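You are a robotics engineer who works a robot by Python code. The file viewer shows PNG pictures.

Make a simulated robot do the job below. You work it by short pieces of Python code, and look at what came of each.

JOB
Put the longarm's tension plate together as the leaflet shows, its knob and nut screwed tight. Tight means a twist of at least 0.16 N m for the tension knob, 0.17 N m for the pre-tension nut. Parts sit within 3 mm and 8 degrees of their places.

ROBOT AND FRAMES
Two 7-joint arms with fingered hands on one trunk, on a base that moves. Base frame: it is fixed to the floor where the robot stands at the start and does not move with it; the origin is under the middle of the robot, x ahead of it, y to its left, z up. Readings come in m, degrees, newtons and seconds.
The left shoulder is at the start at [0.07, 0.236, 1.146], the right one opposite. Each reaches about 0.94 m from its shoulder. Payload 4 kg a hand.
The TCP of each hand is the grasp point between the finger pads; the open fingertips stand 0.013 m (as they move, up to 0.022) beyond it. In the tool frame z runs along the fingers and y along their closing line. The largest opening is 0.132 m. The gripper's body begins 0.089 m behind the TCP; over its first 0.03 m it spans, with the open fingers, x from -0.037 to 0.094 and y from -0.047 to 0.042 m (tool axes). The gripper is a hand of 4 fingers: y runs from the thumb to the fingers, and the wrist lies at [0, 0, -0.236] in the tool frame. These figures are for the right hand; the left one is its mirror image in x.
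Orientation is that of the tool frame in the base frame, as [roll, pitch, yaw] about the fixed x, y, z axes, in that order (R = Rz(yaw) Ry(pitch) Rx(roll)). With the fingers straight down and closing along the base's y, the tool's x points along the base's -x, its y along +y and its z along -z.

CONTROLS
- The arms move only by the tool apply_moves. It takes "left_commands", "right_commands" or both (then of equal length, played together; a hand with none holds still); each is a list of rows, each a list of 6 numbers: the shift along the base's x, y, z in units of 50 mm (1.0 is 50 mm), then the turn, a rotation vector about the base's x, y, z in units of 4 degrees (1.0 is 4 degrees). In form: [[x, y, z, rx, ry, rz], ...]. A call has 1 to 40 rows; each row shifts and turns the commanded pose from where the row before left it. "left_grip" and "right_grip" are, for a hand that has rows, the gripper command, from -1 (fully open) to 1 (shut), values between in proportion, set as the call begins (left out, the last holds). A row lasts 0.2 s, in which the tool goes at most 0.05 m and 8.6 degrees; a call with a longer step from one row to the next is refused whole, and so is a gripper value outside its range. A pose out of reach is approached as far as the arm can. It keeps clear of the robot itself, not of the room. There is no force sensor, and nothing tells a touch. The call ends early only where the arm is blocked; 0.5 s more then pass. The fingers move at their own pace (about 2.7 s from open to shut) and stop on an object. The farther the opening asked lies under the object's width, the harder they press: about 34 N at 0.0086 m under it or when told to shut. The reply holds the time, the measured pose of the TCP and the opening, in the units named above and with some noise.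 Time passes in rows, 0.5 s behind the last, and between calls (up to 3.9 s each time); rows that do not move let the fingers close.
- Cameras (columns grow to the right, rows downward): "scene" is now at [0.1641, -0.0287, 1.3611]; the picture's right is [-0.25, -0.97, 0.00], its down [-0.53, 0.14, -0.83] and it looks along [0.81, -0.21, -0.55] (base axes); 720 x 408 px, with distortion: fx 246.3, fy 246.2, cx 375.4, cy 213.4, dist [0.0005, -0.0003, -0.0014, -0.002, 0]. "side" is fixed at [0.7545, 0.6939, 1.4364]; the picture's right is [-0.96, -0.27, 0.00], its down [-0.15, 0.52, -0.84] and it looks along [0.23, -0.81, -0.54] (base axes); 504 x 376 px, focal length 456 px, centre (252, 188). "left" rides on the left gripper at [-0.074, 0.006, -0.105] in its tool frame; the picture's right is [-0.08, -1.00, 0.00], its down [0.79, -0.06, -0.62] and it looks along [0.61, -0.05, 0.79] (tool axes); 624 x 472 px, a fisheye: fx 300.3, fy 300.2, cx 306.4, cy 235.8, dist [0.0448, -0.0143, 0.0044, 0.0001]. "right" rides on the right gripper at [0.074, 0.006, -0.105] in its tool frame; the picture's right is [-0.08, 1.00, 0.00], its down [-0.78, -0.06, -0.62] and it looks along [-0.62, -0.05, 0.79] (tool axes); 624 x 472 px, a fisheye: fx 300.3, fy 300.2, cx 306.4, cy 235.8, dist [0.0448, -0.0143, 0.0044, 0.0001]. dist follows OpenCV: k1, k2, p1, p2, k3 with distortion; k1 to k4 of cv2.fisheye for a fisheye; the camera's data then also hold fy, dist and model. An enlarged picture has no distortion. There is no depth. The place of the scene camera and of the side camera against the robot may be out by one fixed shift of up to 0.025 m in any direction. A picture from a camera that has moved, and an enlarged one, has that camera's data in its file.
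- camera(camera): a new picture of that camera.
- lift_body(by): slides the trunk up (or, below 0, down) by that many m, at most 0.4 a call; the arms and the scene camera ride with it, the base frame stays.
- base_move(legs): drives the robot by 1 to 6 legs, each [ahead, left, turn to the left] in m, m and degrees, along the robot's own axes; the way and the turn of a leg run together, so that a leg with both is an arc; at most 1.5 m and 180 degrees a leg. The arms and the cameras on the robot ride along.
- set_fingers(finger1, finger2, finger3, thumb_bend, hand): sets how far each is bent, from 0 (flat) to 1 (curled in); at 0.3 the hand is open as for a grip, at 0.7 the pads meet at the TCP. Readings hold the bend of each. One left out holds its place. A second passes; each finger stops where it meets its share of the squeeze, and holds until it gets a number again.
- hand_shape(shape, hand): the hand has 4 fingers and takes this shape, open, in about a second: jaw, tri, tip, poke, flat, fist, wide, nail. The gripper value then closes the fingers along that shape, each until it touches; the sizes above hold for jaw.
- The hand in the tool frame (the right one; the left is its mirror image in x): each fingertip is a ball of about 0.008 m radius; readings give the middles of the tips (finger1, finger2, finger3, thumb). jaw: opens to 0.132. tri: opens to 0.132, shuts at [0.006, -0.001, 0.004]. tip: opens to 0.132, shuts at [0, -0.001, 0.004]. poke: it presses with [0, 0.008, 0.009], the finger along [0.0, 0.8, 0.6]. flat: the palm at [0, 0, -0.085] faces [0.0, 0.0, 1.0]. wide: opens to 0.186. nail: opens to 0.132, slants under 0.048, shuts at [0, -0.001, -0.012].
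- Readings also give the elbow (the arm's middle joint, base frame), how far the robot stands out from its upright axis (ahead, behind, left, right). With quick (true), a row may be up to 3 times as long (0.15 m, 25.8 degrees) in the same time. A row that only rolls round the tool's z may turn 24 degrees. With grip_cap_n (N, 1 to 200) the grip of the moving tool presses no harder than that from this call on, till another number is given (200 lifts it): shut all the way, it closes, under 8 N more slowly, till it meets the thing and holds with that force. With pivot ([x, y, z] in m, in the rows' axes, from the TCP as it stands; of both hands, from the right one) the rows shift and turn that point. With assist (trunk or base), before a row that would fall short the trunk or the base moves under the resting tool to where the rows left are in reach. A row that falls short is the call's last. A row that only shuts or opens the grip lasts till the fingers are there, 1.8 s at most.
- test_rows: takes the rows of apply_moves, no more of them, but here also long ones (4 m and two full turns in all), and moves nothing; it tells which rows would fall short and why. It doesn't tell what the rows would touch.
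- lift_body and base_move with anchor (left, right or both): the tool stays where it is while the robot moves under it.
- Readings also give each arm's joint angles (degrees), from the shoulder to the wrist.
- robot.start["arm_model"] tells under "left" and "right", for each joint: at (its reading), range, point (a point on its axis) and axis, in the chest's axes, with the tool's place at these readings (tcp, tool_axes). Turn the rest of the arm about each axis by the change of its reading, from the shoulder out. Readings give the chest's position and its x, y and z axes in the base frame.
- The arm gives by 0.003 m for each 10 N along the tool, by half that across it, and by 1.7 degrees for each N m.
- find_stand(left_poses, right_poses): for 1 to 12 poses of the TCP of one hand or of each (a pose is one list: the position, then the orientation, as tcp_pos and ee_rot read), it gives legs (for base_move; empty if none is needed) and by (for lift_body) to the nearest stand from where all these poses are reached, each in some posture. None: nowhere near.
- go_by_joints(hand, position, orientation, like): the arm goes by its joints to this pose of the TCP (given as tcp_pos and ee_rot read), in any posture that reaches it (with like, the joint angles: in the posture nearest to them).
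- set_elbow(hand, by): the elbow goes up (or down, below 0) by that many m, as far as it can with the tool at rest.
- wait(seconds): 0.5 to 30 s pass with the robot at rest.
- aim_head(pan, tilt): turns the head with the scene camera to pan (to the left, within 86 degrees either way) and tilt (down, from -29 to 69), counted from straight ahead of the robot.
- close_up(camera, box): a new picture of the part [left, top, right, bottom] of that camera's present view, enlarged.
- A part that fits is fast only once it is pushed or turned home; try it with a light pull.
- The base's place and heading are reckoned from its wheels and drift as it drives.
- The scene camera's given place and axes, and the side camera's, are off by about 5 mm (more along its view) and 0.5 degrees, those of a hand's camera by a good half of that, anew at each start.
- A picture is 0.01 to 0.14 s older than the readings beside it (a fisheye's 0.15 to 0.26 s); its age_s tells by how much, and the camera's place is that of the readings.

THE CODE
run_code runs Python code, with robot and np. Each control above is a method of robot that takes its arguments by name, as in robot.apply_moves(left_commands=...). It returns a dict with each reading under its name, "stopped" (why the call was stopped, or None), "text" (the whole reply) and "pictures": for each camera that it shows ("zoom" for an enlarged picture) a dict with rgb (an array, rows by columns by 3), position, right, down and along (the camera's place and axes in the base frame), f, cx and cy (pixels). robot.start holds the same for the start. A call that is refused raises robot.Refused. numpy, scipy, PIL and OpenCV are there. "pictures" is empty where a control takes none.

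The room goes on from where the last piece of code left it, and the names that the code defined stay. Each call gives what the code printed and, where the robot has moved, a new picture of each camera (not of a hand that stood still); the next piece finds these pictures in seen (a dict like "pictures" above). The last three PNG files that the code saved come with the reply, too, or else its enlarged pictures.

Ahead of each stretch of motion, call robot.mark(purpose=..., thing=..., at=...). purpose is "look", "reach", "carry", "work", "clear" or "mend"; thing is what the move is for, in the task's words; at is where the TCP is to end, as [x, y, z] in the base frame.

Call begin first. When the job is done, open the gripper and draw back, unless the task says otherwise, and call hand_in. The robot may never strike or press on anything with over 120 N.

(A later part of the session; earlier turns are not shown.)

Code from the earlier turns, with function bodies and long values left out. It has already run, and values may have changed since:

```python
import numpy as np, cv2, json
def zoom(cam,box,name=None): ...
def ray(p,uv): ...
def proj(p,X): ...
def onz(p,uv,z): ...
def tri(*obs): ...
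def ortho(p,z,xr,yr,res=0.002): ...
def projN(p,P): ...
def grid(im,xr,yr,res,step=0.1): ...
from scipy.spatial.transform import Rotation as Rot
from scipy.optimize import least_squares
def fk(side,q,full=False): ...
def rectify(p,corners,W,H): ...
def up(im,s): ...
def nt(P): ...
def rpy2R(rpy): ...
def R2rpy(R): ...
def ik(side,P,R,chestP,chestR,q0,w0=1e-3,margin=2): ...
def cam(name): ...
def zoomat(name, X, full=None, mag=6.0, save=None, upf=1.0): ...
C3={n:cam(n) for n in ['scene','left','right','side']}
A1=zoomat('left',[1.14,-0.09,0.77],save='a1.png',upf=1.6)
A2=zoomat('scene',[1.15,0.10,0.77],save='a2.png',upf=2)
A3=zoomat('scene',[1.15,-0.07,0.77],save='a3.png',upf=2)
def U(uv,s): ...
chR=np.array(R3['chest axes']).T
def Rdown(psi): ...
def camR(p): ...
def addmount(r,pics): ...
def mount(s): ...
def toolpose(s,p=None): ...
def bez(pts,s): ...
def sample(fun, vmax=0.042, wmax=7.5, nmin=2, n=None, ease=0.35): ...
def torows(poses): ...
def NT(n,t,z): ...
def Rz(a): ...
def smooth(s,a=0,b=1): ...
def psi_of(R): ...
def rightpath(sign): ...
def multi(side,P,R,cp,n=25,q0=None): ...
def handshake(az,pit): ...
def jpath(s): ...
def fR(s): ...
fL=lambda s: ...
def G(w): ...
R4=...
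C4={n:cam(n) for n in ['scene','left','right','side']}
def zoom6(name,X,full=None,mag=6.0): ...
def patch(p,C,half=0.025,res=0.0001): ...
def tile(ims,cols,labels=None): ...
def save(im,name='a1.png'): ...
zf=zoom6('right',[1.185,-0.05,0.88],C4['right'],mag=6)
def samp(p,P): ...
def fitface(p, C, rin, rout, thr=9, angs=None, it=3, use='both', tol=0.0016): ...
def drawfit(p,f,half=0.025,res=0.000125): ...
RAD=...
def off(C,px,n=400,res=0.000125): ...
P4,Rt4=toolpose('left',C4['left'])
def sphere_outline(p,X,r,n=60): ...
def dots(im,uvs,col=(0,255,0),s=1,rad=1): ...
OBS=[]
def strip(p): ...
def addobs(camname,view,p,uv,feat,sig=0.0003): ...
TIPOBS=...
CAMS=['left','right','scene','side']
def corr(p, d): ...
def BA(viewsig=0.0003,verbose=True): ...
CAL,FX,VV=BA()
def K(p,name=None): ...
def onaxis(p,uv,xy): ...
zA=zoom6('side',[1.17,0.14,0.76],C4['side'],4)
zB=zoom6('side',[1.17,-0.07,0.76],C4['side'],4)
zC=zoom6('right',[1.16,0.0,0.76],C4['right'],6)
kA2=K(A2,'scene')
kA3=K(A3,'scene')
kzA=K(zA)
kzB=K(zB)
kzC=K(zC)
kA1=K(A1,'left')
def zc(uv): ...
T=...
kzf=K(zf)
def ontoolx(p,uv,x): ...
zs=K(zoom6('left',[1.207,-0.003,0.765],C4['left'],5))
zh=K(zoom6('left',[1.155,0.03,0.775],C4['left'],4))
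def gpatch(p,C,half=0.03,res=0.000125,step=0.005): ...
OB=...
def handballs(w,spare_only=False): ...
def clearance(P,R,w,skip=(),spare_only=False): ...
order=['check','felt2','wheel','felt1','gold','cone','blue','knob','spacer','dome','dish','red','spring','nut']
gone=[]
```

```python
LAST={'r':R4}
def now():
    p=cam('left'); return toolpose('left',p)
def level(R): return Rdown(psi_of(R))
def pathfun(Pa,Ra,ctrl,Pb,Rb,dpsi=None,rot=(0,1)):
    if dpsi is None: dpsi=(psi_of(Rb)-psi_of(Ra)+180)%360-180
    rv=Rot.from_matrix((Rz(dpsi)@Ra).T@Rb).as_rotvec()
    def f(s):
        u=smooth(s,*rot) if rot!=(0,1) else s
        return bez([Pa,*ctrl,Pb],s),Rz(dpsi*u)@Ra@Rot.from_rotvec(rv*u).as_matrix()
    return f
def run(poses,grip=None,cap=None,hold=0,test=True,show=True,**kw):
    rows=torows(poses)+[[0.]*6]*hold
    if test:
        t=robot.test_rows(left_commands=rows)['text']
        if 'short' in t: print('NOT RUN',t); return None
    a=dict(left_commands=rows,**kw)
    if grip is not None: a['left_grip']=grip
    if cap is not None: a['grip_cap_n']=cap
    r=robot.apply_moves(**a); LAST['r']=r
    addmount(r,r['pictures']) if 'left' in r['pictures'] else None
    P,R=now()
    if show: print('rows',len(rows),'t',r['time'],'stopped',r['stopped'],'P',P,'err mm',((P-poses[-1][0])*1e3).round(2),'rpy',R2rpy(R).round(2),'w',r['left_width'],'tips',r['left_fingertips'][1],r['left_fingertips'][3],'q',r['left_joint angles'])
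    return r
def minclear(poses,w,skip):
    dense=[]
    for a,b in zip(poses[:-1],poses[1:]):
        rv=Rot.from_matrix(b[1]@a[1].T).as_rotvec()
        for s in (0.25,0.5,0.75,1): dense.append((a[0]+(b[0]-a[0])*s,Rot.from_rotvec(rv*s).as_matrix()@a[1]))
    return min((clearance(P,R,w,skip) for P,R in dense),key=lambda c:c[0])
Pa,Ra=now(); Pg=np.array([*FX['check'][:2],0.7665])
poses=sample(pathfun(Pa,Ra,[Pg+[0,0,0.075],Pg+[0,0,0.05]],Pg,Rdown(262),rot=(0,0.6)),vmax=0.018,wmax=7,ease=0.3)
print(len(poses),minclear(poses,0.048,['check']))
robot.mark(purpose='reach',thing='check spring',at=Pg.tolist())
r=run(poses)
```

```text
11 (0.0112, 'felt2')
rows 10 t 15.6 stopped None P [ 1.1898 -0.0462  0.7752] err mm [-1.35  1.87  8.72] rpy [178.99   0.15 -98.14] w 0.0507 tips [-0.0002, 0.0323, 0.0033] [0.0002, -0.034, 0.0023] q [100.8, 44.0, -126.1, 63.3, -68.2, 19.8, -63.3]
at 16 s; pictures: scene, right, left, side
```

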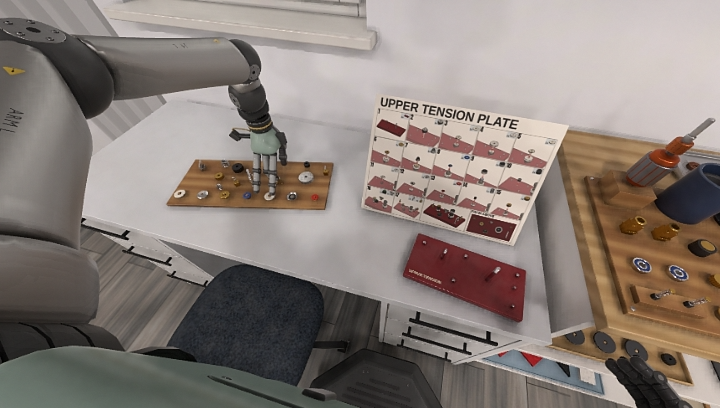

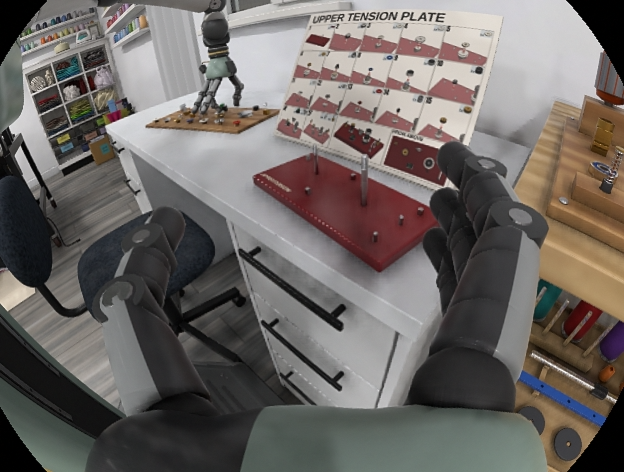

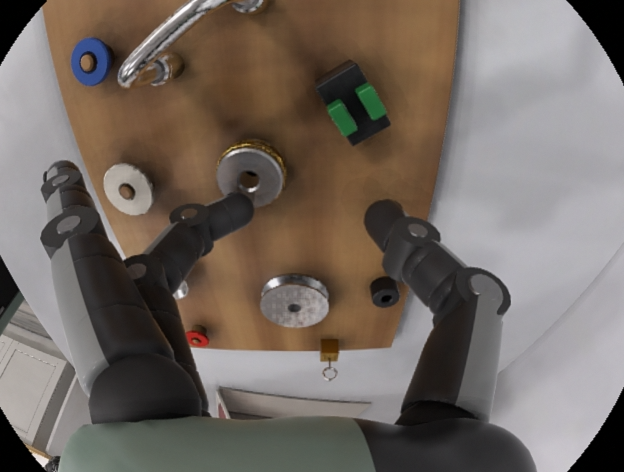

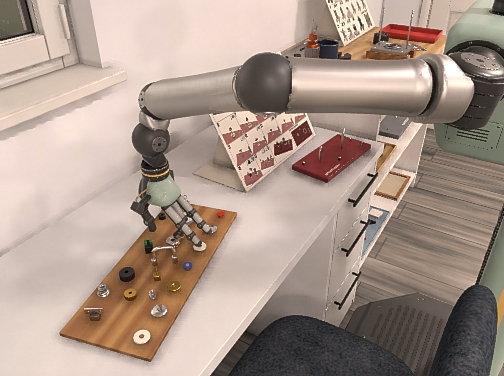

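```python
print(r['text'])
C5={n:cam(n) for n in ['scene','left','right','side']}
k5=K(C5['left'],'left'); print(strip(C5['left']))
im=up(C5['left']['rgb'],2).copy()
dots(im,[proj(k5,FX[k]) for k in ['check','wheel','felt2','blue','red','spacer']],s=2,rad=3); save(im,'a1.png')
z=zoom6('right',[1.16,-0.04,0.78],C5['right'],6); im=up(z['rgb'],2); dots(im,[proj(K(z),FX[k]) for k in ['check','wheel','felt2','blue','red','spacer']],s=2,rad=3); save(im,'a2.png')
z=zoom6('side',[1.17,-0.04,0.78],C5['side'],5); im=up(z['rgb'],2.5); dots(im,[proj(K(z),FX[k]) for k in ['check','wheel','felt2','blue','red','spacer']],s=2.5,rad=3); save(im,'a3.png')
```

```text
time: 15.6
left_tcp_pos: [1.1904, -0.0477, 0.7751]
left_ee_rot: [179.2, 0.1, -98.1]
left_width: 0.0507
left_shape: tip
left_bend: [0.0, 0.56, 0.0, 0.55]
left_fingertips: [[-0.0229, 0.1031, -0.0125], [-0.0002, 0.0323, 0.0033], [0.0232, 0.1028, -0.0134], [0.0002, -0.034, 0.0023]]
left_joint angles: [100.8, 44.0, -126.1, 63.3, -68.2, 19.8, -63.3]
left_elbow: [0.9299, 0.0254, 1.1762]
right_tcp_pos: [0.6342, -0.6569, 0.8955]
right_ee_rot: [-162.1, -89.7, 12.5]
right_width: 0.1154
right_shape: jaw
right_bend: [0.35, 0.35, 0.35, 0.36]
right_fingertips: [[0.0238, 0.0658, 0.005], [0.0004, 0.0657, 0.0052], [-0.0236, 0.0661, 0.0053], [0.0004, -0.0675, 0.0025]]
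right_joint angles: [76.6, 137.0, -145.9, 136.0, 5.2, 52.8, 118.8]
right_elbow: [0.2042, -0.7638, 1.176]
left joints allow a turn about the tool's z of: [120.0, -240.0]
trunk travel left (down, up): [-0.625, 0.315]
robot x, y, heading: [0.4937, -0.3353, -14.2]
stands out: [0.679, 0.288, 0.552, 0.564]
chest position: [0.4904, -0.3368, 1.1447]
chest axes: [[0.9687, -0.2481, 0.0], [0.2481, 0.9687, 0.001], [-0.0003, -0.001, 1.0]]
head pan, tilt: [15.0, 53.9]
{'position': array([1.1961, 0.0274, 0.8805]), 'right': array([ 0.9978, -0.0645, -0.0168]), 'down': array([-0.0407, -0.7885,  0.6137]), 'along': array([-0.0528, -0.6116, -0.7893]), 'f': 300.3, 'cx': 306.4, 'cy': 235.8, 'fy': 300.2, 'dist': array([ 0.0448, -0.0143,  0.0044,  0.0001]), 'model': 'fisheye', 'age_s': 0.177}
at 16 s; pictures: a1.png, a2.png, a3.png
```

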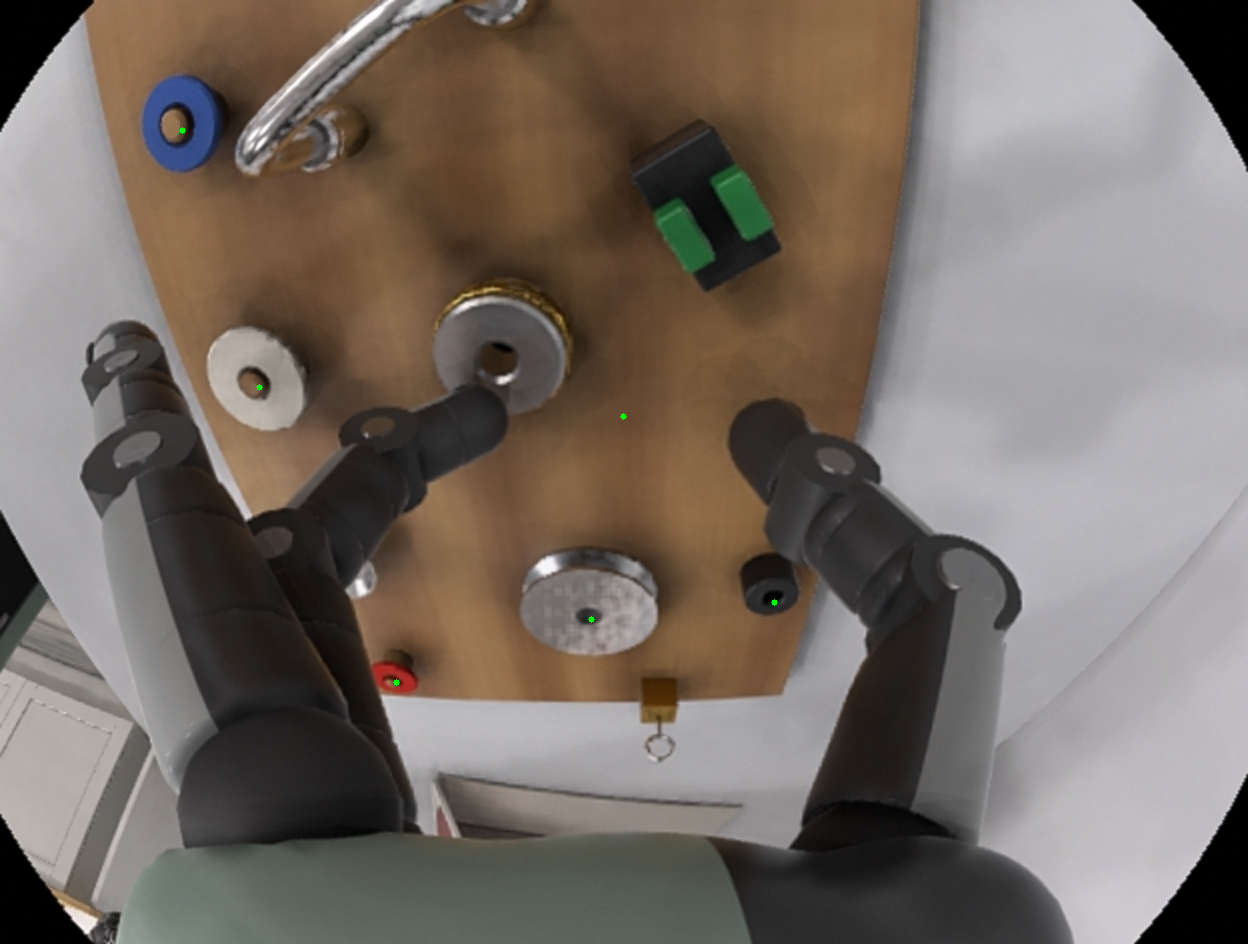

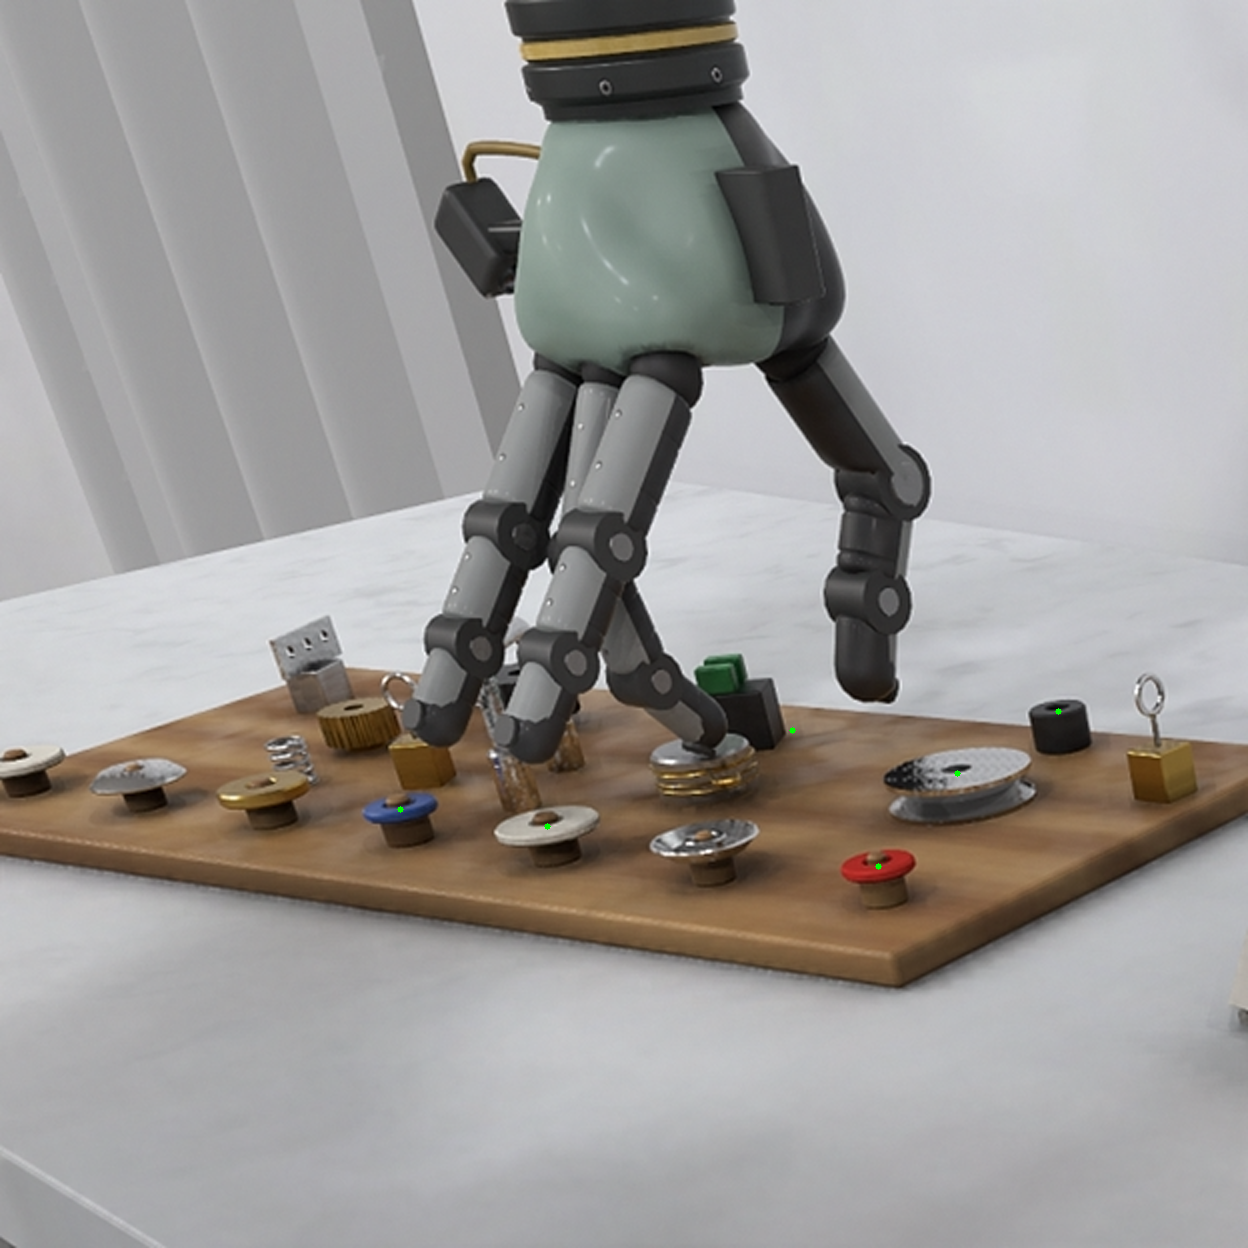

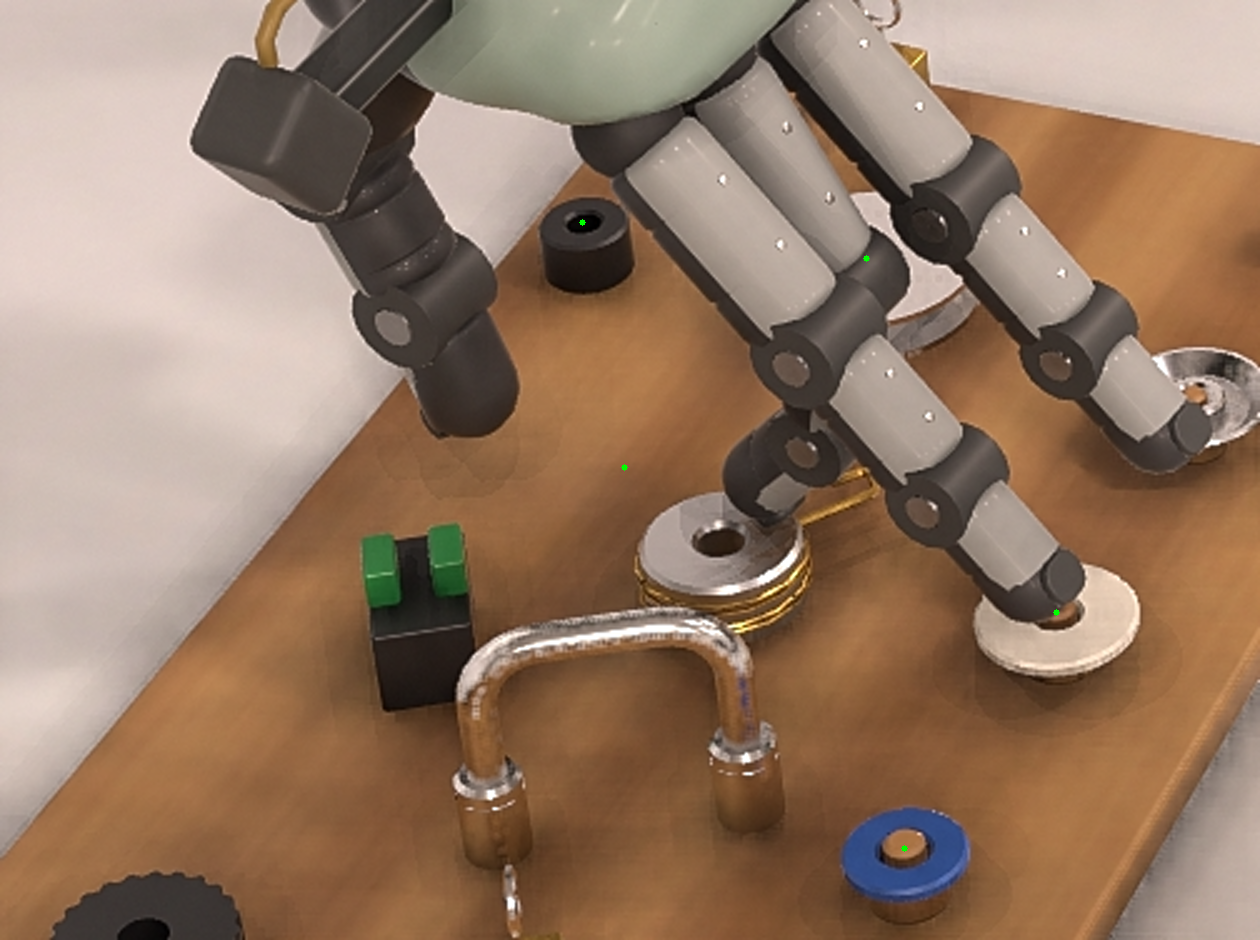

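```python
for P,R in poses: print(P,R2rpy(R).round(1))
print(np.array(torows(poses)))
z5=zoom6('left',[1.163,-0.031,0.765],C5['left'],5); kz5=K(z5)
f=fitface(kz5,onz(K(C5['left'],'left'),(249,181),0.7648),*RAD['check']); print(f['C'],f['rin'],f['rout'],f['inl'])
z6=K(zoom6('side',[1.163,-0.031,0.765],C5['side'],6))
z7=K(zoom6('scene',[1.163,-0.031,0.765],C5['scene'],6))
save(tile([drawfit(kz5,f,0.04,0.00016),gpatch(z6,f['C'],0.04,0.00016),gpatch(z7,f['C'],0.04,0.00016)],3),'a1.png')
qa=np.array(R4['left_joint angles']); qb=np.array(r['left_joint angles'])
for j in range(7):
    q=qb.copy(); q[j]=qa[j]; print(j+1,(chR@(fk('left',q)[0]-fk('left',qb)[0])))
```

```text
[ 1.1846 -0.0501  0.8593] [-179.8    0.1 -126.6]
[ 1.1861 -0.0497  0.8548] [-179.8    0.1 -125.2]
[ 1.1873 -0.0493  0.8498] [-179.8    0.1 -121.3]
[ 1.1884 -0.0489  0.8438] [-179.9    0.1 -115.4]
[ 1.1893 -0.0486  0.8373] [-179.9    0.  -108.8]
[ 1.1901 -0.0484  0.8289] [-180.     0.  -102.3]
[ 1.1908 -0.0482  0.8137] [180.   0. -98.]
[ 1.191  -0.0481  0.7969] [180.   0. -98.]
[ 1.1911 -0.048   0.7817] [180.   0. -98.]
[ 1.1911 -0.048   0.7716] [180.   0. -98.]
[ 1.1911 -0.048   0.7665] [180.   0. -98.]
[[ 0.0289  0.0093 -0.0888  0.0005  0.0032  0.3519]
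 [ 0.0255  0.0082 -0.1013  0.0009  0.0091  0.9842]
 [ 0.0221  0.0071 -0.1183  0.0002  0.0137  1.4763]
 [ 0.0175  0.0056 -0.1319 -0.0014  0.0151  1.6404]
 [ 0.0146  0.0047 -0.1661 -0.0031  0.0149  1.6405]
 [ 0.014   0.0045 -0.3041 -0.0029  0.0095  1.068 ]
 [ 0.0057  0.0018 -0.3374  0.      0.      0.    ]
 [ 0.0014  0.0004 -0.3037  0.      0.      0.    ]
 [ 0.0002  0.     -0.2025  0.      0.      0.    ]
 [ 0.      0.     -0.1012  0.      0.      0.    ]]
[ 1.1642 -0.0322  0.7648] 0.005416512544425038 0.014059332802825092 0.7951807228915663
1 [ 0.0749 -0.0192  0.1513]
2 [-0.0017  0.0086 -0.0007]
3 [-0.0297  0.0586 -0.027 ]
4 [-0.0412 -0.0398 -0.0151]
5 [-0.0117  0.008   0.0005]
6 [-0.0115 -0.0166  0.001 ]
7 [ 0. -0. -0.]
at 16 s; pictures: a1.png
```

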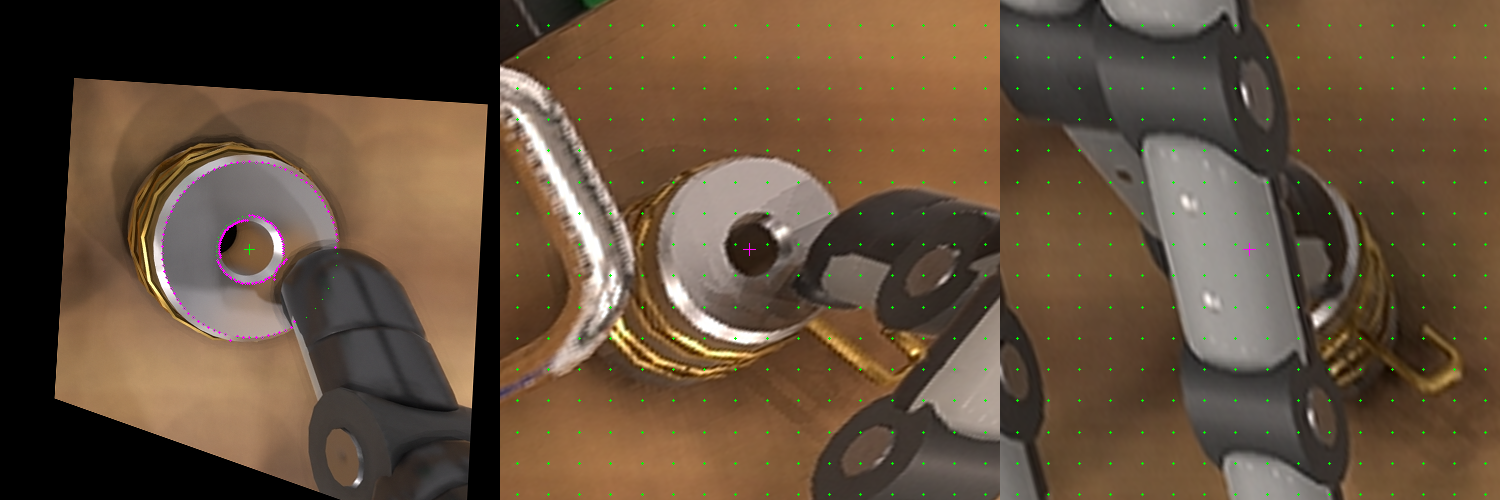

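```python
Cc=f['C'].copy()
OB['check']=[(Cc[0],Cc[1],0.016,0.765),(Cc[0]-0.015,Cc[1]-0.02,0.006,0.762)]
print([(psi,clearance([Cc[0],Cc[1],0.7665],Rdown(psi),0.046,skip=['check'])) for psi in range(235,300,5)])
Pa,Ra=poses[-1]
Ph=np.array([Cc[0],Cc[1],0.790])
poses=sample(pathfun(Pa,Ra,[Pa+[0,0,0.028],Pa+[0,0,0.03],Ph+[0,0,0.003]],Ph,Rdown(268),rot=(0.3,1)),vmax=0.012,wmax=5,ease=0.4)
for P,R in poses: print(P)
print(minclear(poses[1:],0.048,['check']))
robot.mark(purpose='mend',thing='check spring',at=Ph.tolist())
r=run(poses)
```

```text
[(235, (0.0095, 'blue')), (240, (0.0095, 'blue')), (245, (0.011, 'blue')), (250, (0.0114, 'felt2')), (255, (0.0094, 'felt2')), (260, (0.0079, 'felt2')), (265, (0.0068, 'felt2')), (270, (0.0064, 'felt2')), (275, (0.0045, 'sensor')), (280, (0.0022, 'sensor')), (285, (0.0003, 'sensor')), (290, (-0.0009, 'sensor')), (295, (-0.0024, 'sensor'))]
[ 1.1911 -0.048   0.7665]
[ 1.1911 -0.048   0.7704]
[ 1.1909 -0.0479  0.7783]
[ 1.189  -0.0468  0.7878]
[ 1.1822 -0.0428  0.793 ]
[ 1.1737 -0.0379  0.7931]
[ 1.1671 -0.0339  0.7918]
[ 1.1642 -0.0322  0.79  ]
(0.0165, 'felt2')
rows 7 t 17.3 stopped None P [ 1.1633 -0.032   0.7891] err mm [-0.87  0.28 -0.9 ] rpy [179.78   0.22 -92.26] w 0.0485 tips [-0.0002, 0.0316, 0.0048] [0.0002, -0.034, 0.0023] q [104.4, 51.7, -124.0, 74.0, -70.7, 14.5, -55.6]
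at 17 s; pictures: scene, right, left, side
```

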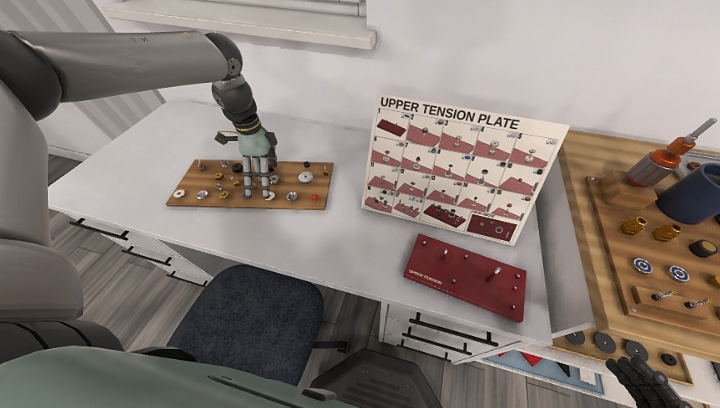

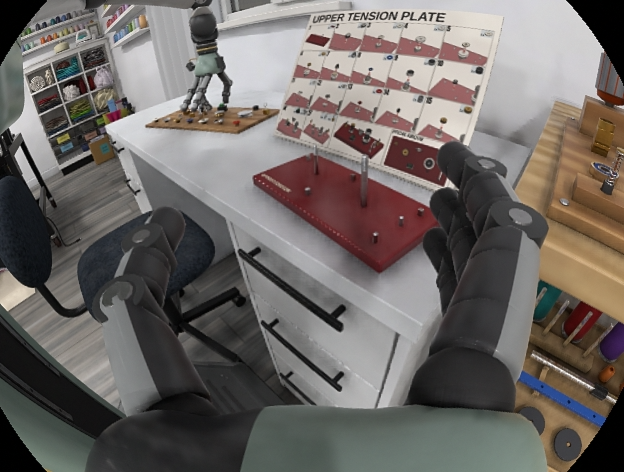

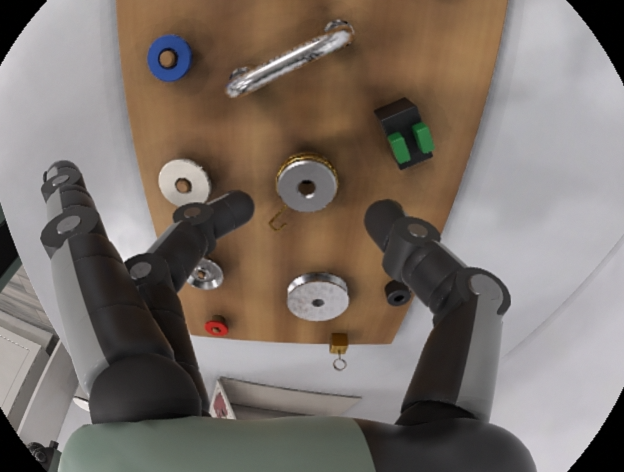

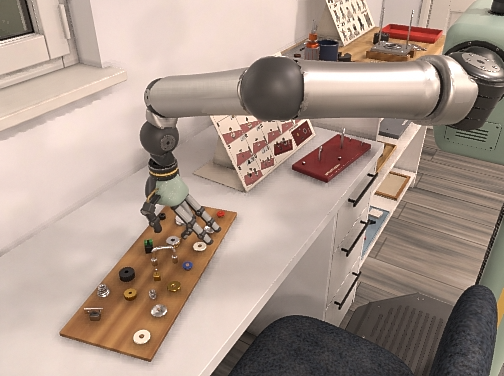

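```python
FX['check0']=FX['check'].copy()
def look(name,k,C=None,full=None,mag=5,rad=None,**kw):
    C=FX[k] if C is None else np.array(C,float)
    z=zoom6(name,C,full,mag); kz=K(z); f=fitface(kz,C,*(rad or RAD[k]),**kw); f['z']=z; f['kz']=kz
    return f
C6=cam('left'); ims=[]
for k in ['felt2','blue','wheel','red']:
    f=look('left',k,full=C6); print(k,((f['C']-FX[k])*1e3).round(2),round(f['rin'],5),round(f['rout'],5),f['inl']); addobs('left','L6',f['z'],f['uv'],k,0.00015); ims.append(drawfit(f['kz'],f))
fc=look('left','check',Cc,C6,mag=4); print(fc['C'],fc['rin'],fc['rout']); ims.append(drawfit(fc['kz'],fc))
addobs('left','L6',fc['z'],fc['uv'],'check2',0.00015); addobs('left','L5',z5,proj(kz5,Cc),'check2',0.0003)
ims.append(gpatch(fc['kz'],[fc['C'][0]-0.012,fc['C'][1]-0.016,0.7615],0.025))
save(tile(ims,3),'a1.png')
CAL,FX,VV=BA()
```

```text
felt2 [-1.2   1.97  0.  ] 0.00509 0.01413 0.8757396449704142
blue [-1.3   0.99  0.  ] 0.00511 0.01022 0.7486033519553073
wheel [ 0.23 -0.14  0.  ] 0.00594 0.01948 0.4396551724137931
red [ 0.58 -0.12  0.  ] 0.00454 0.00826 0.4772727272727273
[ 1.1626 -0.0315  0.7648] 0.005311419509231684 0.013768305744659206
left [-0.88  1.62  0.72] [ 0.08  0.03 -0.  ] sd [0.41 0.38 0.7 ]
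right [ 1.46 -0.34  0.  ] [-0.09 -0.29  0.29] sd [0.74 0.87 0.96]
scene [-2.21 -3.4  12.84] [-0.39  0.14  0.18] sd [1.45 1.7  1.  ]
side [-5.33  7.25 -0.91] [ 0.15 -0.48 -0.14] sd [3.72 7.65 5.18]
L3 [-0.14 -0.16 -0.13]; L4 [0.03 0.65 0.66]; L5 [ 0.01  0.08 -0.04]; L6 [ 0.03 -0.58 -0.37]; R3 [ 0.13  0.04 -0.06]; R4 [-0.07  0.01  0.12]; S3 [ 0.01  0.   -0.  ]; 
rms 0.0002900047197972576 [('L6', 'felt2', np.float64(0.95)), ('L6', 'blue', np.float64(0.45)), ('L6', 'red', np.float64(0.88))]
blue [1.1002 0.0317 0.762 ] [0.39 0.45 0.79]
check [ 1.1908 -0.0477  0.7649] [0.37 0.42 0.72]
check2 [ 1.1627 -0.0353  0.759 ] [0.37 1.05 1.87]
felt1 [1.1051 0.2302 0.762 ] [0.6  0.74 1.07]
felt2 [ 1.0986 -0.034   0.7616] [0.35 0.41 0.74]
gold [1.1019 0.0978 0.7628] [0.43 0.51 0.84]
h1 [ 0.8275 -0.6578  0.7727] [0.64 0.37 0.69]
h2 [ 0.787  -0.6407  0.7726] [0.65 0.39 0.7 ]
main [ 0.8479 -0.6036  0.8294] [0.6  0.35 0.63]
pegB [ 0.9057 -0.5646  0.7695] [0.56 0.35 0.61]
pegF [ 0.845  -0.5239  0.7697] [0.57 0.41 0.62]
pegL [ 0.9433 -0.4676  0.7694] [0.5  0.38 0.57]
pegR [ 0.8574 -0.6745  0.7695] [0.64 0.36 0.69]
pre [ 0.9016 -0.5069  0.8082] [0.53 0.38 0.58]
red [ 1.0959 -0.1663  0.7613] [0.36 0.38 0.71]
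spacer [ 1.2342 -0.1194  0.7628] [0.45 0.61 0.87]
wheel [ 1.1764 -0.1265  0.7607] [0.34 0.38 0.67]
at 17 s; pictures: a1.png
```

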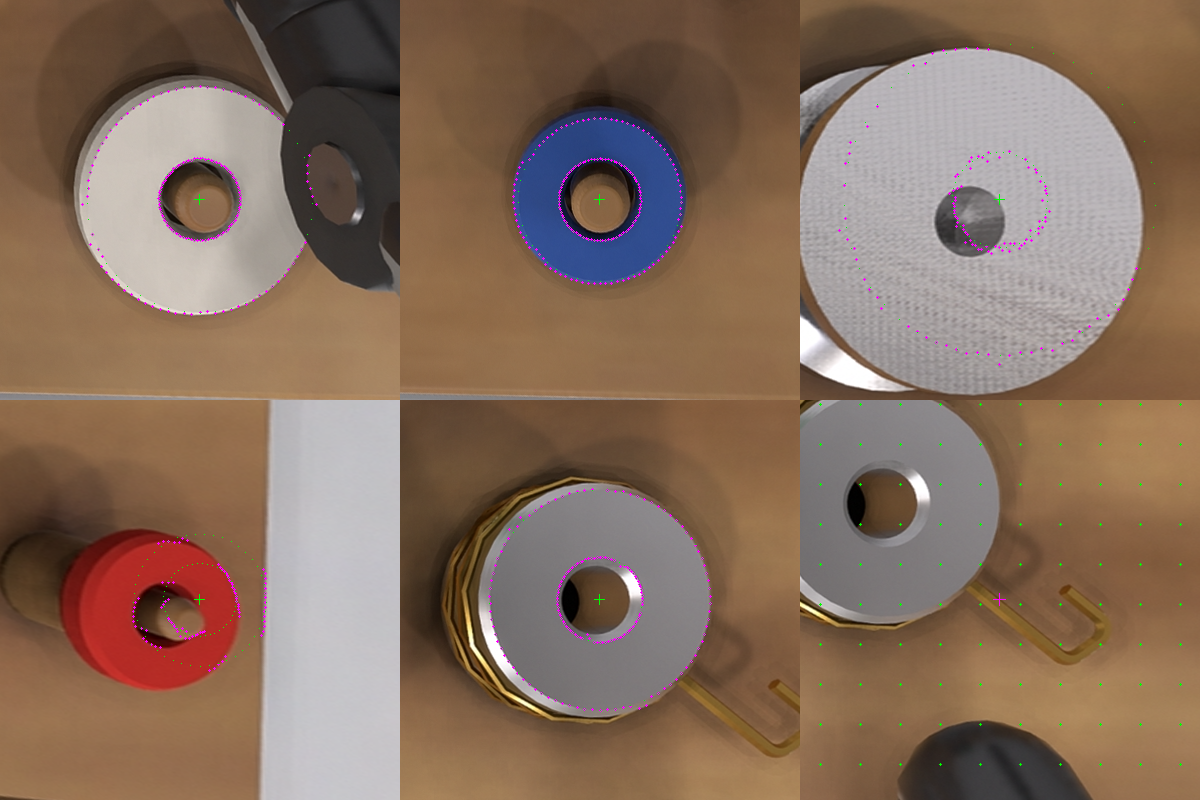

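```python
C6r=cam('right'); C6s=cam('scene')
for nm,p in [('R4',C4['right']),('R5',C5['right']),('R6',C6r)]:
    print(nm,p['position'],np.degrees(Rot.from_matrix(camR(C4['right']).T@camR(p)).as_rotvec()),proj(p,FX['main']),proj(p,FX['felt2']))
def shift(a,b,box):
    x0,y0,x1,y1=box; g=lambda p:cv2.cvtColor(p['rgb'][y0:y1,x0:x1],cv2.COLOR_RGB2GRAY).astype(np.float32)
    w=np.eye(2,3,dtype=np.float32); cv2.findTransformECC(g(a),g(b),w,cv2.MOTION_TRANSLATION); return w[:,2]
for p in (C5['right'],C6r): print(shift(C4['right'],p,(330,140,420,250)),shift(C4['right'],p,(310,15,480,100)))
for nm,p in [('S3',C3['scene']),('S4',C4['scene']),('S5',C5['scene']),('S6',C6s)]:
    print(nm,p['position'],np.degrees(Rot.from_matrix(camR(C3['scene']).T@camR(p)).as_rotvec()),proj(p,FX['main'])-proj(C3['scene'],FX['main']),shift(C3['scene'],p,(400,220,530,320)))
OBS[:]=[o for o in OBS if not (o[1]=='L6' and o[4] in('wheel','red')) and o[4]!='check2']
ims=[]
for k,d in [('wheel',[-0.0025,0.0037,0]),('red',[-0.0007,0.0043,0])]:
    f=look('left',k,FX[k]+d,full=C6); print(k,((f['C']-FX[k])*1e3).round(2),round(f['rin'],5),round(f['rout'],5),f['inl']); addobs('left','L6',f['z'],f['uv'],k,0.00015); ims.append(drawfit(f['kz'],f))
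save(tile(ims,3),'a1.png')
CAL,FX,VV=BA(viewsig=0.001)
```

```text
R4 [ 0.5482 -0.7141  0.97  ] [0. 0. 0.] [364.9091 156.4596] [203.1653 119.876 ]
R5 [ 0.5466 -0.7137  0.9694] [ 0.1776 -0.0057  0.0732] [365.6341 156.3878] [203.5267 120.5584]
R6 [ 0.5478 -0.7141  0.9713] [ 0.1535 -0.0854 -0.0729] [365.5297 158.2423] [203.9652 120.9482]
[ 0.0471 -0.3163] [-0.0681  0.2792]
[ 0.0634 -0.0512] [0.0687 0.1745]
S3 [ 0.6338 -0.3494  1.324 ] [0. 0. 0.] [0. 0.] [0. 0.]
S4 [ 0.6314 -0.3482  1.3226] [ 0.0983  0.0379 -0.0401] [ 0.327  -0.8084] [ 0.3884 -0.6021]
S5 [ 0.6291 -0.3489  1.3241] [ 0.1987 -0.0007 -0.0345] [-0.3327 -1.0709] [-0.1248 -0.7847]
S6 [ 0.6314 -0.348   1.3236] [ 0.0959  0.05   -0.0412] [ 0.1722 -0.62  ] [ 0.2825 -0.4458]
wheel [-2.45  3.73  0.  ] 0.00437 0.02145 0.9666666666666667
red [-1.19  4.1   0.  ] 0.00407 0.00908 0.93125
left [-0.92  1.35 -0.21] [-0.07  0.08 -0.04] sd [0.42 0.4  0.89]
right [ 1.25 -0.28 -0.72] [-0.13 -0.27  0.21] sd [1.01 1.1  1.26]
scene [-1.68 -4.24 12.41] [-0.52  0.1   0.13] sd [1.8  2.02 1.68]
side [-3.45  8.87 -1.92] [ 0.22 -0.54 -0.16] sd [3.89 7.68 5.45]
L3 [-0.28 -0.21 -1.03]; L4 [-0.8   0.86 -0.19]; L6 [ 1.2  -0.26  1.54]; R3 [ 0.25  0.06 -0.43]; R4 [-0.35 -0.43  0.38]; S3 [ 0.07  0.01 -0.05]; 
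rms 0.00023248311088992982 []
blue [1.0994 0.0321 0.7613] [0.8  0.83 1.02]
check [ 1.1901 -0.0475  0.7642] [0.79 0.75 0.98]
felt1 [1.1041 0.2306 0.7613] [1.02 1.2  1.28]
felt2 [ 1.0979 -0.0341  0.7614] [0.75 0.75 0.97]
gold [1.101  0.0982 0.7622] [0.86 0.93 1.07]
h1 [ 0.8273 -0.6583  0.7728] [0.92 0.8  0.98]
h2 [ 0.7867 -0.6413  0.7728] [0.93 0.82 0.99]
main [ 0.8476 -0.604   0.8296] [0.88 0.74 0.9 ]
pegB [ 0.9054 -0.565   0.7696] [0.83 0.71 0.89]
pegF [ 0.8445 -0.5243  0.7698] [0.83 0.74 0.89]
pegL [ 0.9429 -0.4678  0.7694] [0.76 0.66 0.83]
pegR [ 0.8572 -0.6749  0.7696] [0.91 0.8  0.98]
pre [ 0.9012 -0.5071  0.8083] [0.79 0.68 0.84]
red [ 1.0948 -0.1663  0.7611] [0.7  0.65 0.93]
spacer [ 1.2337 -0.1192  0.7625] [0.82 0.84 1.08]
wheel [ 1.1756 -0.1265  0.7602] [0.74 0.67 0.92]
at 17 s; pictures: a1.png
```

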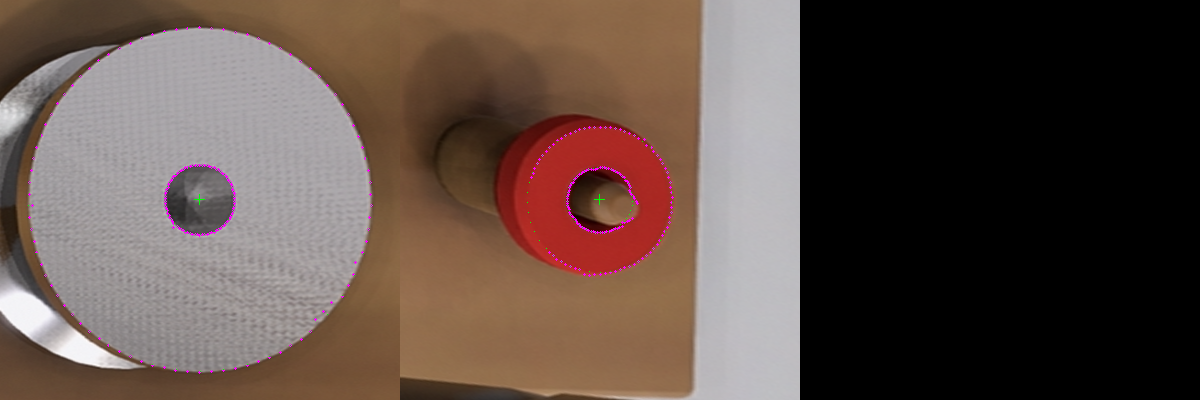

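```python
from scipy.sparse import lil_matrix
def BA(verbose=True,only=None):
    feats=sorted({o[4] for o in OBS}); views=sorted({o[1] for o in OBS if o[0]!='side'}); nf=len(feats); nvw=len(views)
    X0=[]
    for k in feats:
        ob=[(o[2],o[3]) for o in OBS if o[4]==k]
        X0.append(FX[k] if k in FX else tri(*ob)[0])
    X0=np.array(X0)
    ci=np.array([CAMS.index(o[0]) for o in OBS]); fi=np.array([feats.index(o[4]) for o in OBS]); vi=np.array([views.index(o[1]) if o[1] in views else nvw for o in OBS])
    Ms=np.array([camR(o[2]) for o in OBS]); Os=np.array([o[2]['position'] for o in OBS]); Dc=np.array([camR(o[2]).T@ray(o[2],o[3])[1] for o in OBS]); sg=np.array([o[5] for o in OBS])
    pri=np.array([[0.002]*3+[0.004]*3,[0.002]*3+[0.004]*3,[0.012]*3+[0.008]*3,[0.025]*3+[0.015]*3])
    vs=np.array([[0.0003]*3+[0.0005]*3 if v[0]=='S' else [0.0007]*3+[0.0017]*3 for v in views])
    def unpack(x): return x[:24].reshape(4,6),x[24:24+3*nf].reshape(-1,3),np.vstack([x[24+3*nf:].reshape(-1,6),np.zeros(6)])
    def perp(x):
        D,X,V=unpack(x); Rd=Rot.from_rotvec(D[:,3:]).as_matrix(); Rv=Rot.from_rotvec(V[:,3:]).as_matrix()
        o=Os+np.einsum('nij,nj->ni',Ms,D[ci,:3])+V[vi,:3]; d=np.einsum('nij,nj->ni',Rv[vi],np.einsum('nij,nj->ni',Ms,np.einsum('njk,nk->nj',Rd[ci],Dc)))
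        w=X[fi]-o; return w-d*(w*d).sum(1)[:,None]
    def res(x):
        D,X,V=unpack(x); out=[(perp(x)/sg[:,None]).ravel(),(D/pri).ravel(),(V[:-1]/vs).ravel(),((X-X0)/0.05).ravel()]
        for c,p,uv,Xt,s in TIPOBS:
            o,d=ray(corr(p,D[CAMS.index(c)]),uv); w=Xt-o; out.append((w-d*(w@d))/s)
        for k,(z,s) in ZPRI.items():
            if k in feats: out.append([(X[feats.index(k),2]-X[feats.index(z[0]),2]-z[1])/s])
        return np.concatenate(out)
    s=least_squares(res,np.r_[np.concatenate([CAL[c] for c in CAMS]),X0.ravel(),np.zeros(6*nvw)],loss='soft_l1',f_scale=2,x_scale=1e-3)
    D,X,V=unpack(s.x); cov=np.linalg.inv(s.jac.T@s.jac); sd=np.sqrt(np.diag(cov))
    if verbose:
        for i,c in enumerate(CAMS): print(c,(D[i,:3]*1e3).round(2),np.degrees(D[i,3:]).round(2),'sd',(sd[6*i:6*i+3]*1e3).round(2))
        for i,v in enumerate(views): print(v,(V[i,:3]*1e3).round(2),np.degrees(V[i,3:]).round(2),end='; ')
        e=np.linalg.norm(perp(s.x),axis=1); print('\nrms',np.sqrt((e**2).mean()),[(o[1],o[4],round(x*1e3,2)) for o,x in zip(OBS,e) if x>2.5*o[5]])
        for i,k in enumerate(feats): print(k,X[i],(sd[24+3*i:27+3*i]*1e3).round(2))
    for i,c in enumerate(CAMS): CAL[c]=D[i]
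    for i,k in enumerate(feats): FX[k]=X[i]
    for i,v in enumerate(views): VV[v]=V[i]
ZPRI={'check2':(('check',0.0),0.0001)}
def shiftcam(p,v):
    q=dict(p); Rv=Rot.from_rotvec(v[3:]).as_matrix(); M=Rv@camR(p); q['position']=np.array(p['position'])+v[:3]
    q['right'],q['down'],q['along']=M[:,0],M[:,1],M[:,2]; return q
FX['check2']=fc['C'].copy(); addobs('left','L6',fc['z'],fc['uv'],'check2',0.00015)
BA()
print('tool',toolpose('left',shiftcam(C6,VV['L6']))[0],R2rpy(toolpose('left',shiftcam(C6,VV['L6']))[1]),r['left_tcp_pos'],r['left_ee_rot'])
print('hook dir',np.degrees(np.arctan2(-(1060-972),-(655-588))))
```

```text
left [-0.9   1.26 -0.03] [-0.11  0.07 -0.  ] sd [0.44 0.42 0.86]
right [ 1.28 -0.41 -0.94] [-0.14 -0.25  0.18] sd [0.95 1.06 1.31]
scene [-1.93 -4.22 12.32] [-0.52  0.14  0.11] sd [1.54 1.82 1.34]
side [-3.66  9.64 -2.1 ] [ 0.26 -0.53 -0.17] sd [3.97 7.74 5.4 ]
L3 [-0.23 -0.11 -0.79] [-0.03 -0.02  0.02]; L4 [-0.57  0.6  -0.25] [ 0.04  0.04 -0.04]; L6 [ 0.9  -0.16  1.3 ] [-0.06 -0.04  0.04]; R3 [ 0.18 -0.02 -0.28] [-0.02 -0.01 -0.06]; R4 [-0.22 -0.28  0.29] [-0.01  0.01 -0.  ]; S3 [ 0.01  0.   -0.  ] [-0.  0. -0.]; 
rms 0.0002295462686646598 []
blue [1.0994 0.0319 0.761 ] [0.69 0.72 0.98]
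check [ 1.1901 -0.0478  0.7641] [0.68 0.66 0.91]
check2 [ 1.1637 -0.0332  0.7641] [0.69 0.71 0.91]
felt1 [1.1041 0.2305 0.7608] [0.92 1.06 1.28]
felt2 [ 1.0978 -0.0342  0.7611] [0.65 0.66 0.91]
gold [1.101  0.0981 0.7619] [0.74 0.82 1.05]
h1 [ 0.8271 -0.6585  0.7732] [0.98 0.76 0.94]
h2 [ 0.7865 -0.6414  0.7731] [0.99 0.76 0.95]
main [ 0.8474 -0.6041  0.8299] [0.9  0.66 0.85]
pegB [ 0.9053 -0.5652  0.7698] [0.86 0.66 0.84]
pegF [ 0.8444 -0.5245  0.77  ] [0.86 0.68 0.83]
pegL [ 0.9427 -0.468   0.7696] [0.76 0.62 0.77]
pegR [ 0.857  -0.6751  0.77  ] [0.98 0.77 0.95]
pre [ 0.901  -0.5073  0.8085] [0.79 0.63 0.78]
red [ 1.0947 -0.1665  0.761 ] [0.63 0.6  0.86]
spacer [ 1.2335 -0.1194  0.7623] [0.73 0.79 1.03]
wheel [ 1.1755 -0.1267  0.76  ] [0.64 0.61 0.85]
tool [ 1.1643 -0.0322  0.7905] [179.8188   0.1548 -92.215 ] [1.1639, -0.0322, 0.7906] [179.9, 0.2, -92.2]
hook dir -127.28432643645154
at 17 s; pictures: none, as the robot has not moved
```

```python
CUR=[np.array([1.1643,-0.0322,0.7905]),rpy2R([179.85,0.15,-92.2])]
def go(P,R=None,ctrl=(),vmax=0.012,wmax=6,ease=0.4,rot=(0,1),dpsi=None,n=None,nmin=2,skip=None,w=0.04,dry=False,**kw):
    R=CUR[1] if R is None else R
    poses=sample(pathfun(CUR[0],CUR[1],[np.array(c,float) for c in ctrl],np.array(P,float),R,dpsi=dpsi,rot=rot),vmax=vmax,wmax=wmax,ease=ease,n=n,nmin=nmin)
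    if skip is not None:
        c=minclear(poses,w,skip); print('clear',c)
        if c[0]<0.001: print('NOT RUN'); return None
    if dry: print(len(poses)-1,robot.test_rows(left_commands=torows(poses))['text'].split('\n')[0]); return poses
    r=run(poses,**kw)
    if r is not None: CUR[0],CUR[1]=np.array(P,float),R
    return r
def grip(g,cap=None,n=1):
    a=dict(left_commands=[[0.]*6]*n,left_grip=g)
    if cap: a['grip_cap_n']=cap
    r=robot.apply_moves(**a); LAST['r']=r
    print('t',r['time'],'stopped',r['stopped'],'w',r['left_width'],'tips',r['left_fingertips'][1],r['left_fingertips'][3],r['left_tcp_pos'],r['left_ee_rot'])
    return r
Pg=[1.1630,-0.0332,0.7660]
robot.mark(purpose='reach',thing='check spring',at=Pg)
r=go(Pg,Rdown(268),ctrl=[[1.163,-0.0332,0.78]],vmax=0.009)
C7=cam('left'); f7=look('left','check',FX['check2'],C7,mag=4); print(f7['C'],f7['rout'],f7['inl'])
if np.linalg.norm(f7['C'][:2]-FX['check2'][:2])<0.003 and f7['inl']>0.7:
    r=grip(1.0,cap=10)
z=zoom6('right',[1.16,-0.035,0.77],None,6); save(up(z['rgb'][150:480,150:480],3),'a1.png')
z=zoom6('left',CUR[0],None,3.5); save(up(z['rgb'],1.5),'a2.png')
```

```text
rows 5 t 18.6 stopped None P [ 1.161  -0.032   0.7671] err mm [-1.97  1.22  1.14] rpy [179.8   -0.36 -91.69] w 0.0485 tips [-0.0002, 0.0316, 0.0048] [0.0002, -0.034, 0.0023] q [101.5, 51.8, -123.7, 73.6, -68.1, 13.9, -55.0]
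[ 1.1639 -0.0337  0.7641] 0.014000620323532286 0.9580838323353293
t 20.5 stopped None w 0.026 tips [0.0004, 0.0181, 0.0048] [-0.0004, -0.024, 0.0033] [1.1616, -0.0328, 0.7685] [179.8, -0.3, -91.6]
at 21 s; pictures: scene, left, side, a1.png, a2.png
```

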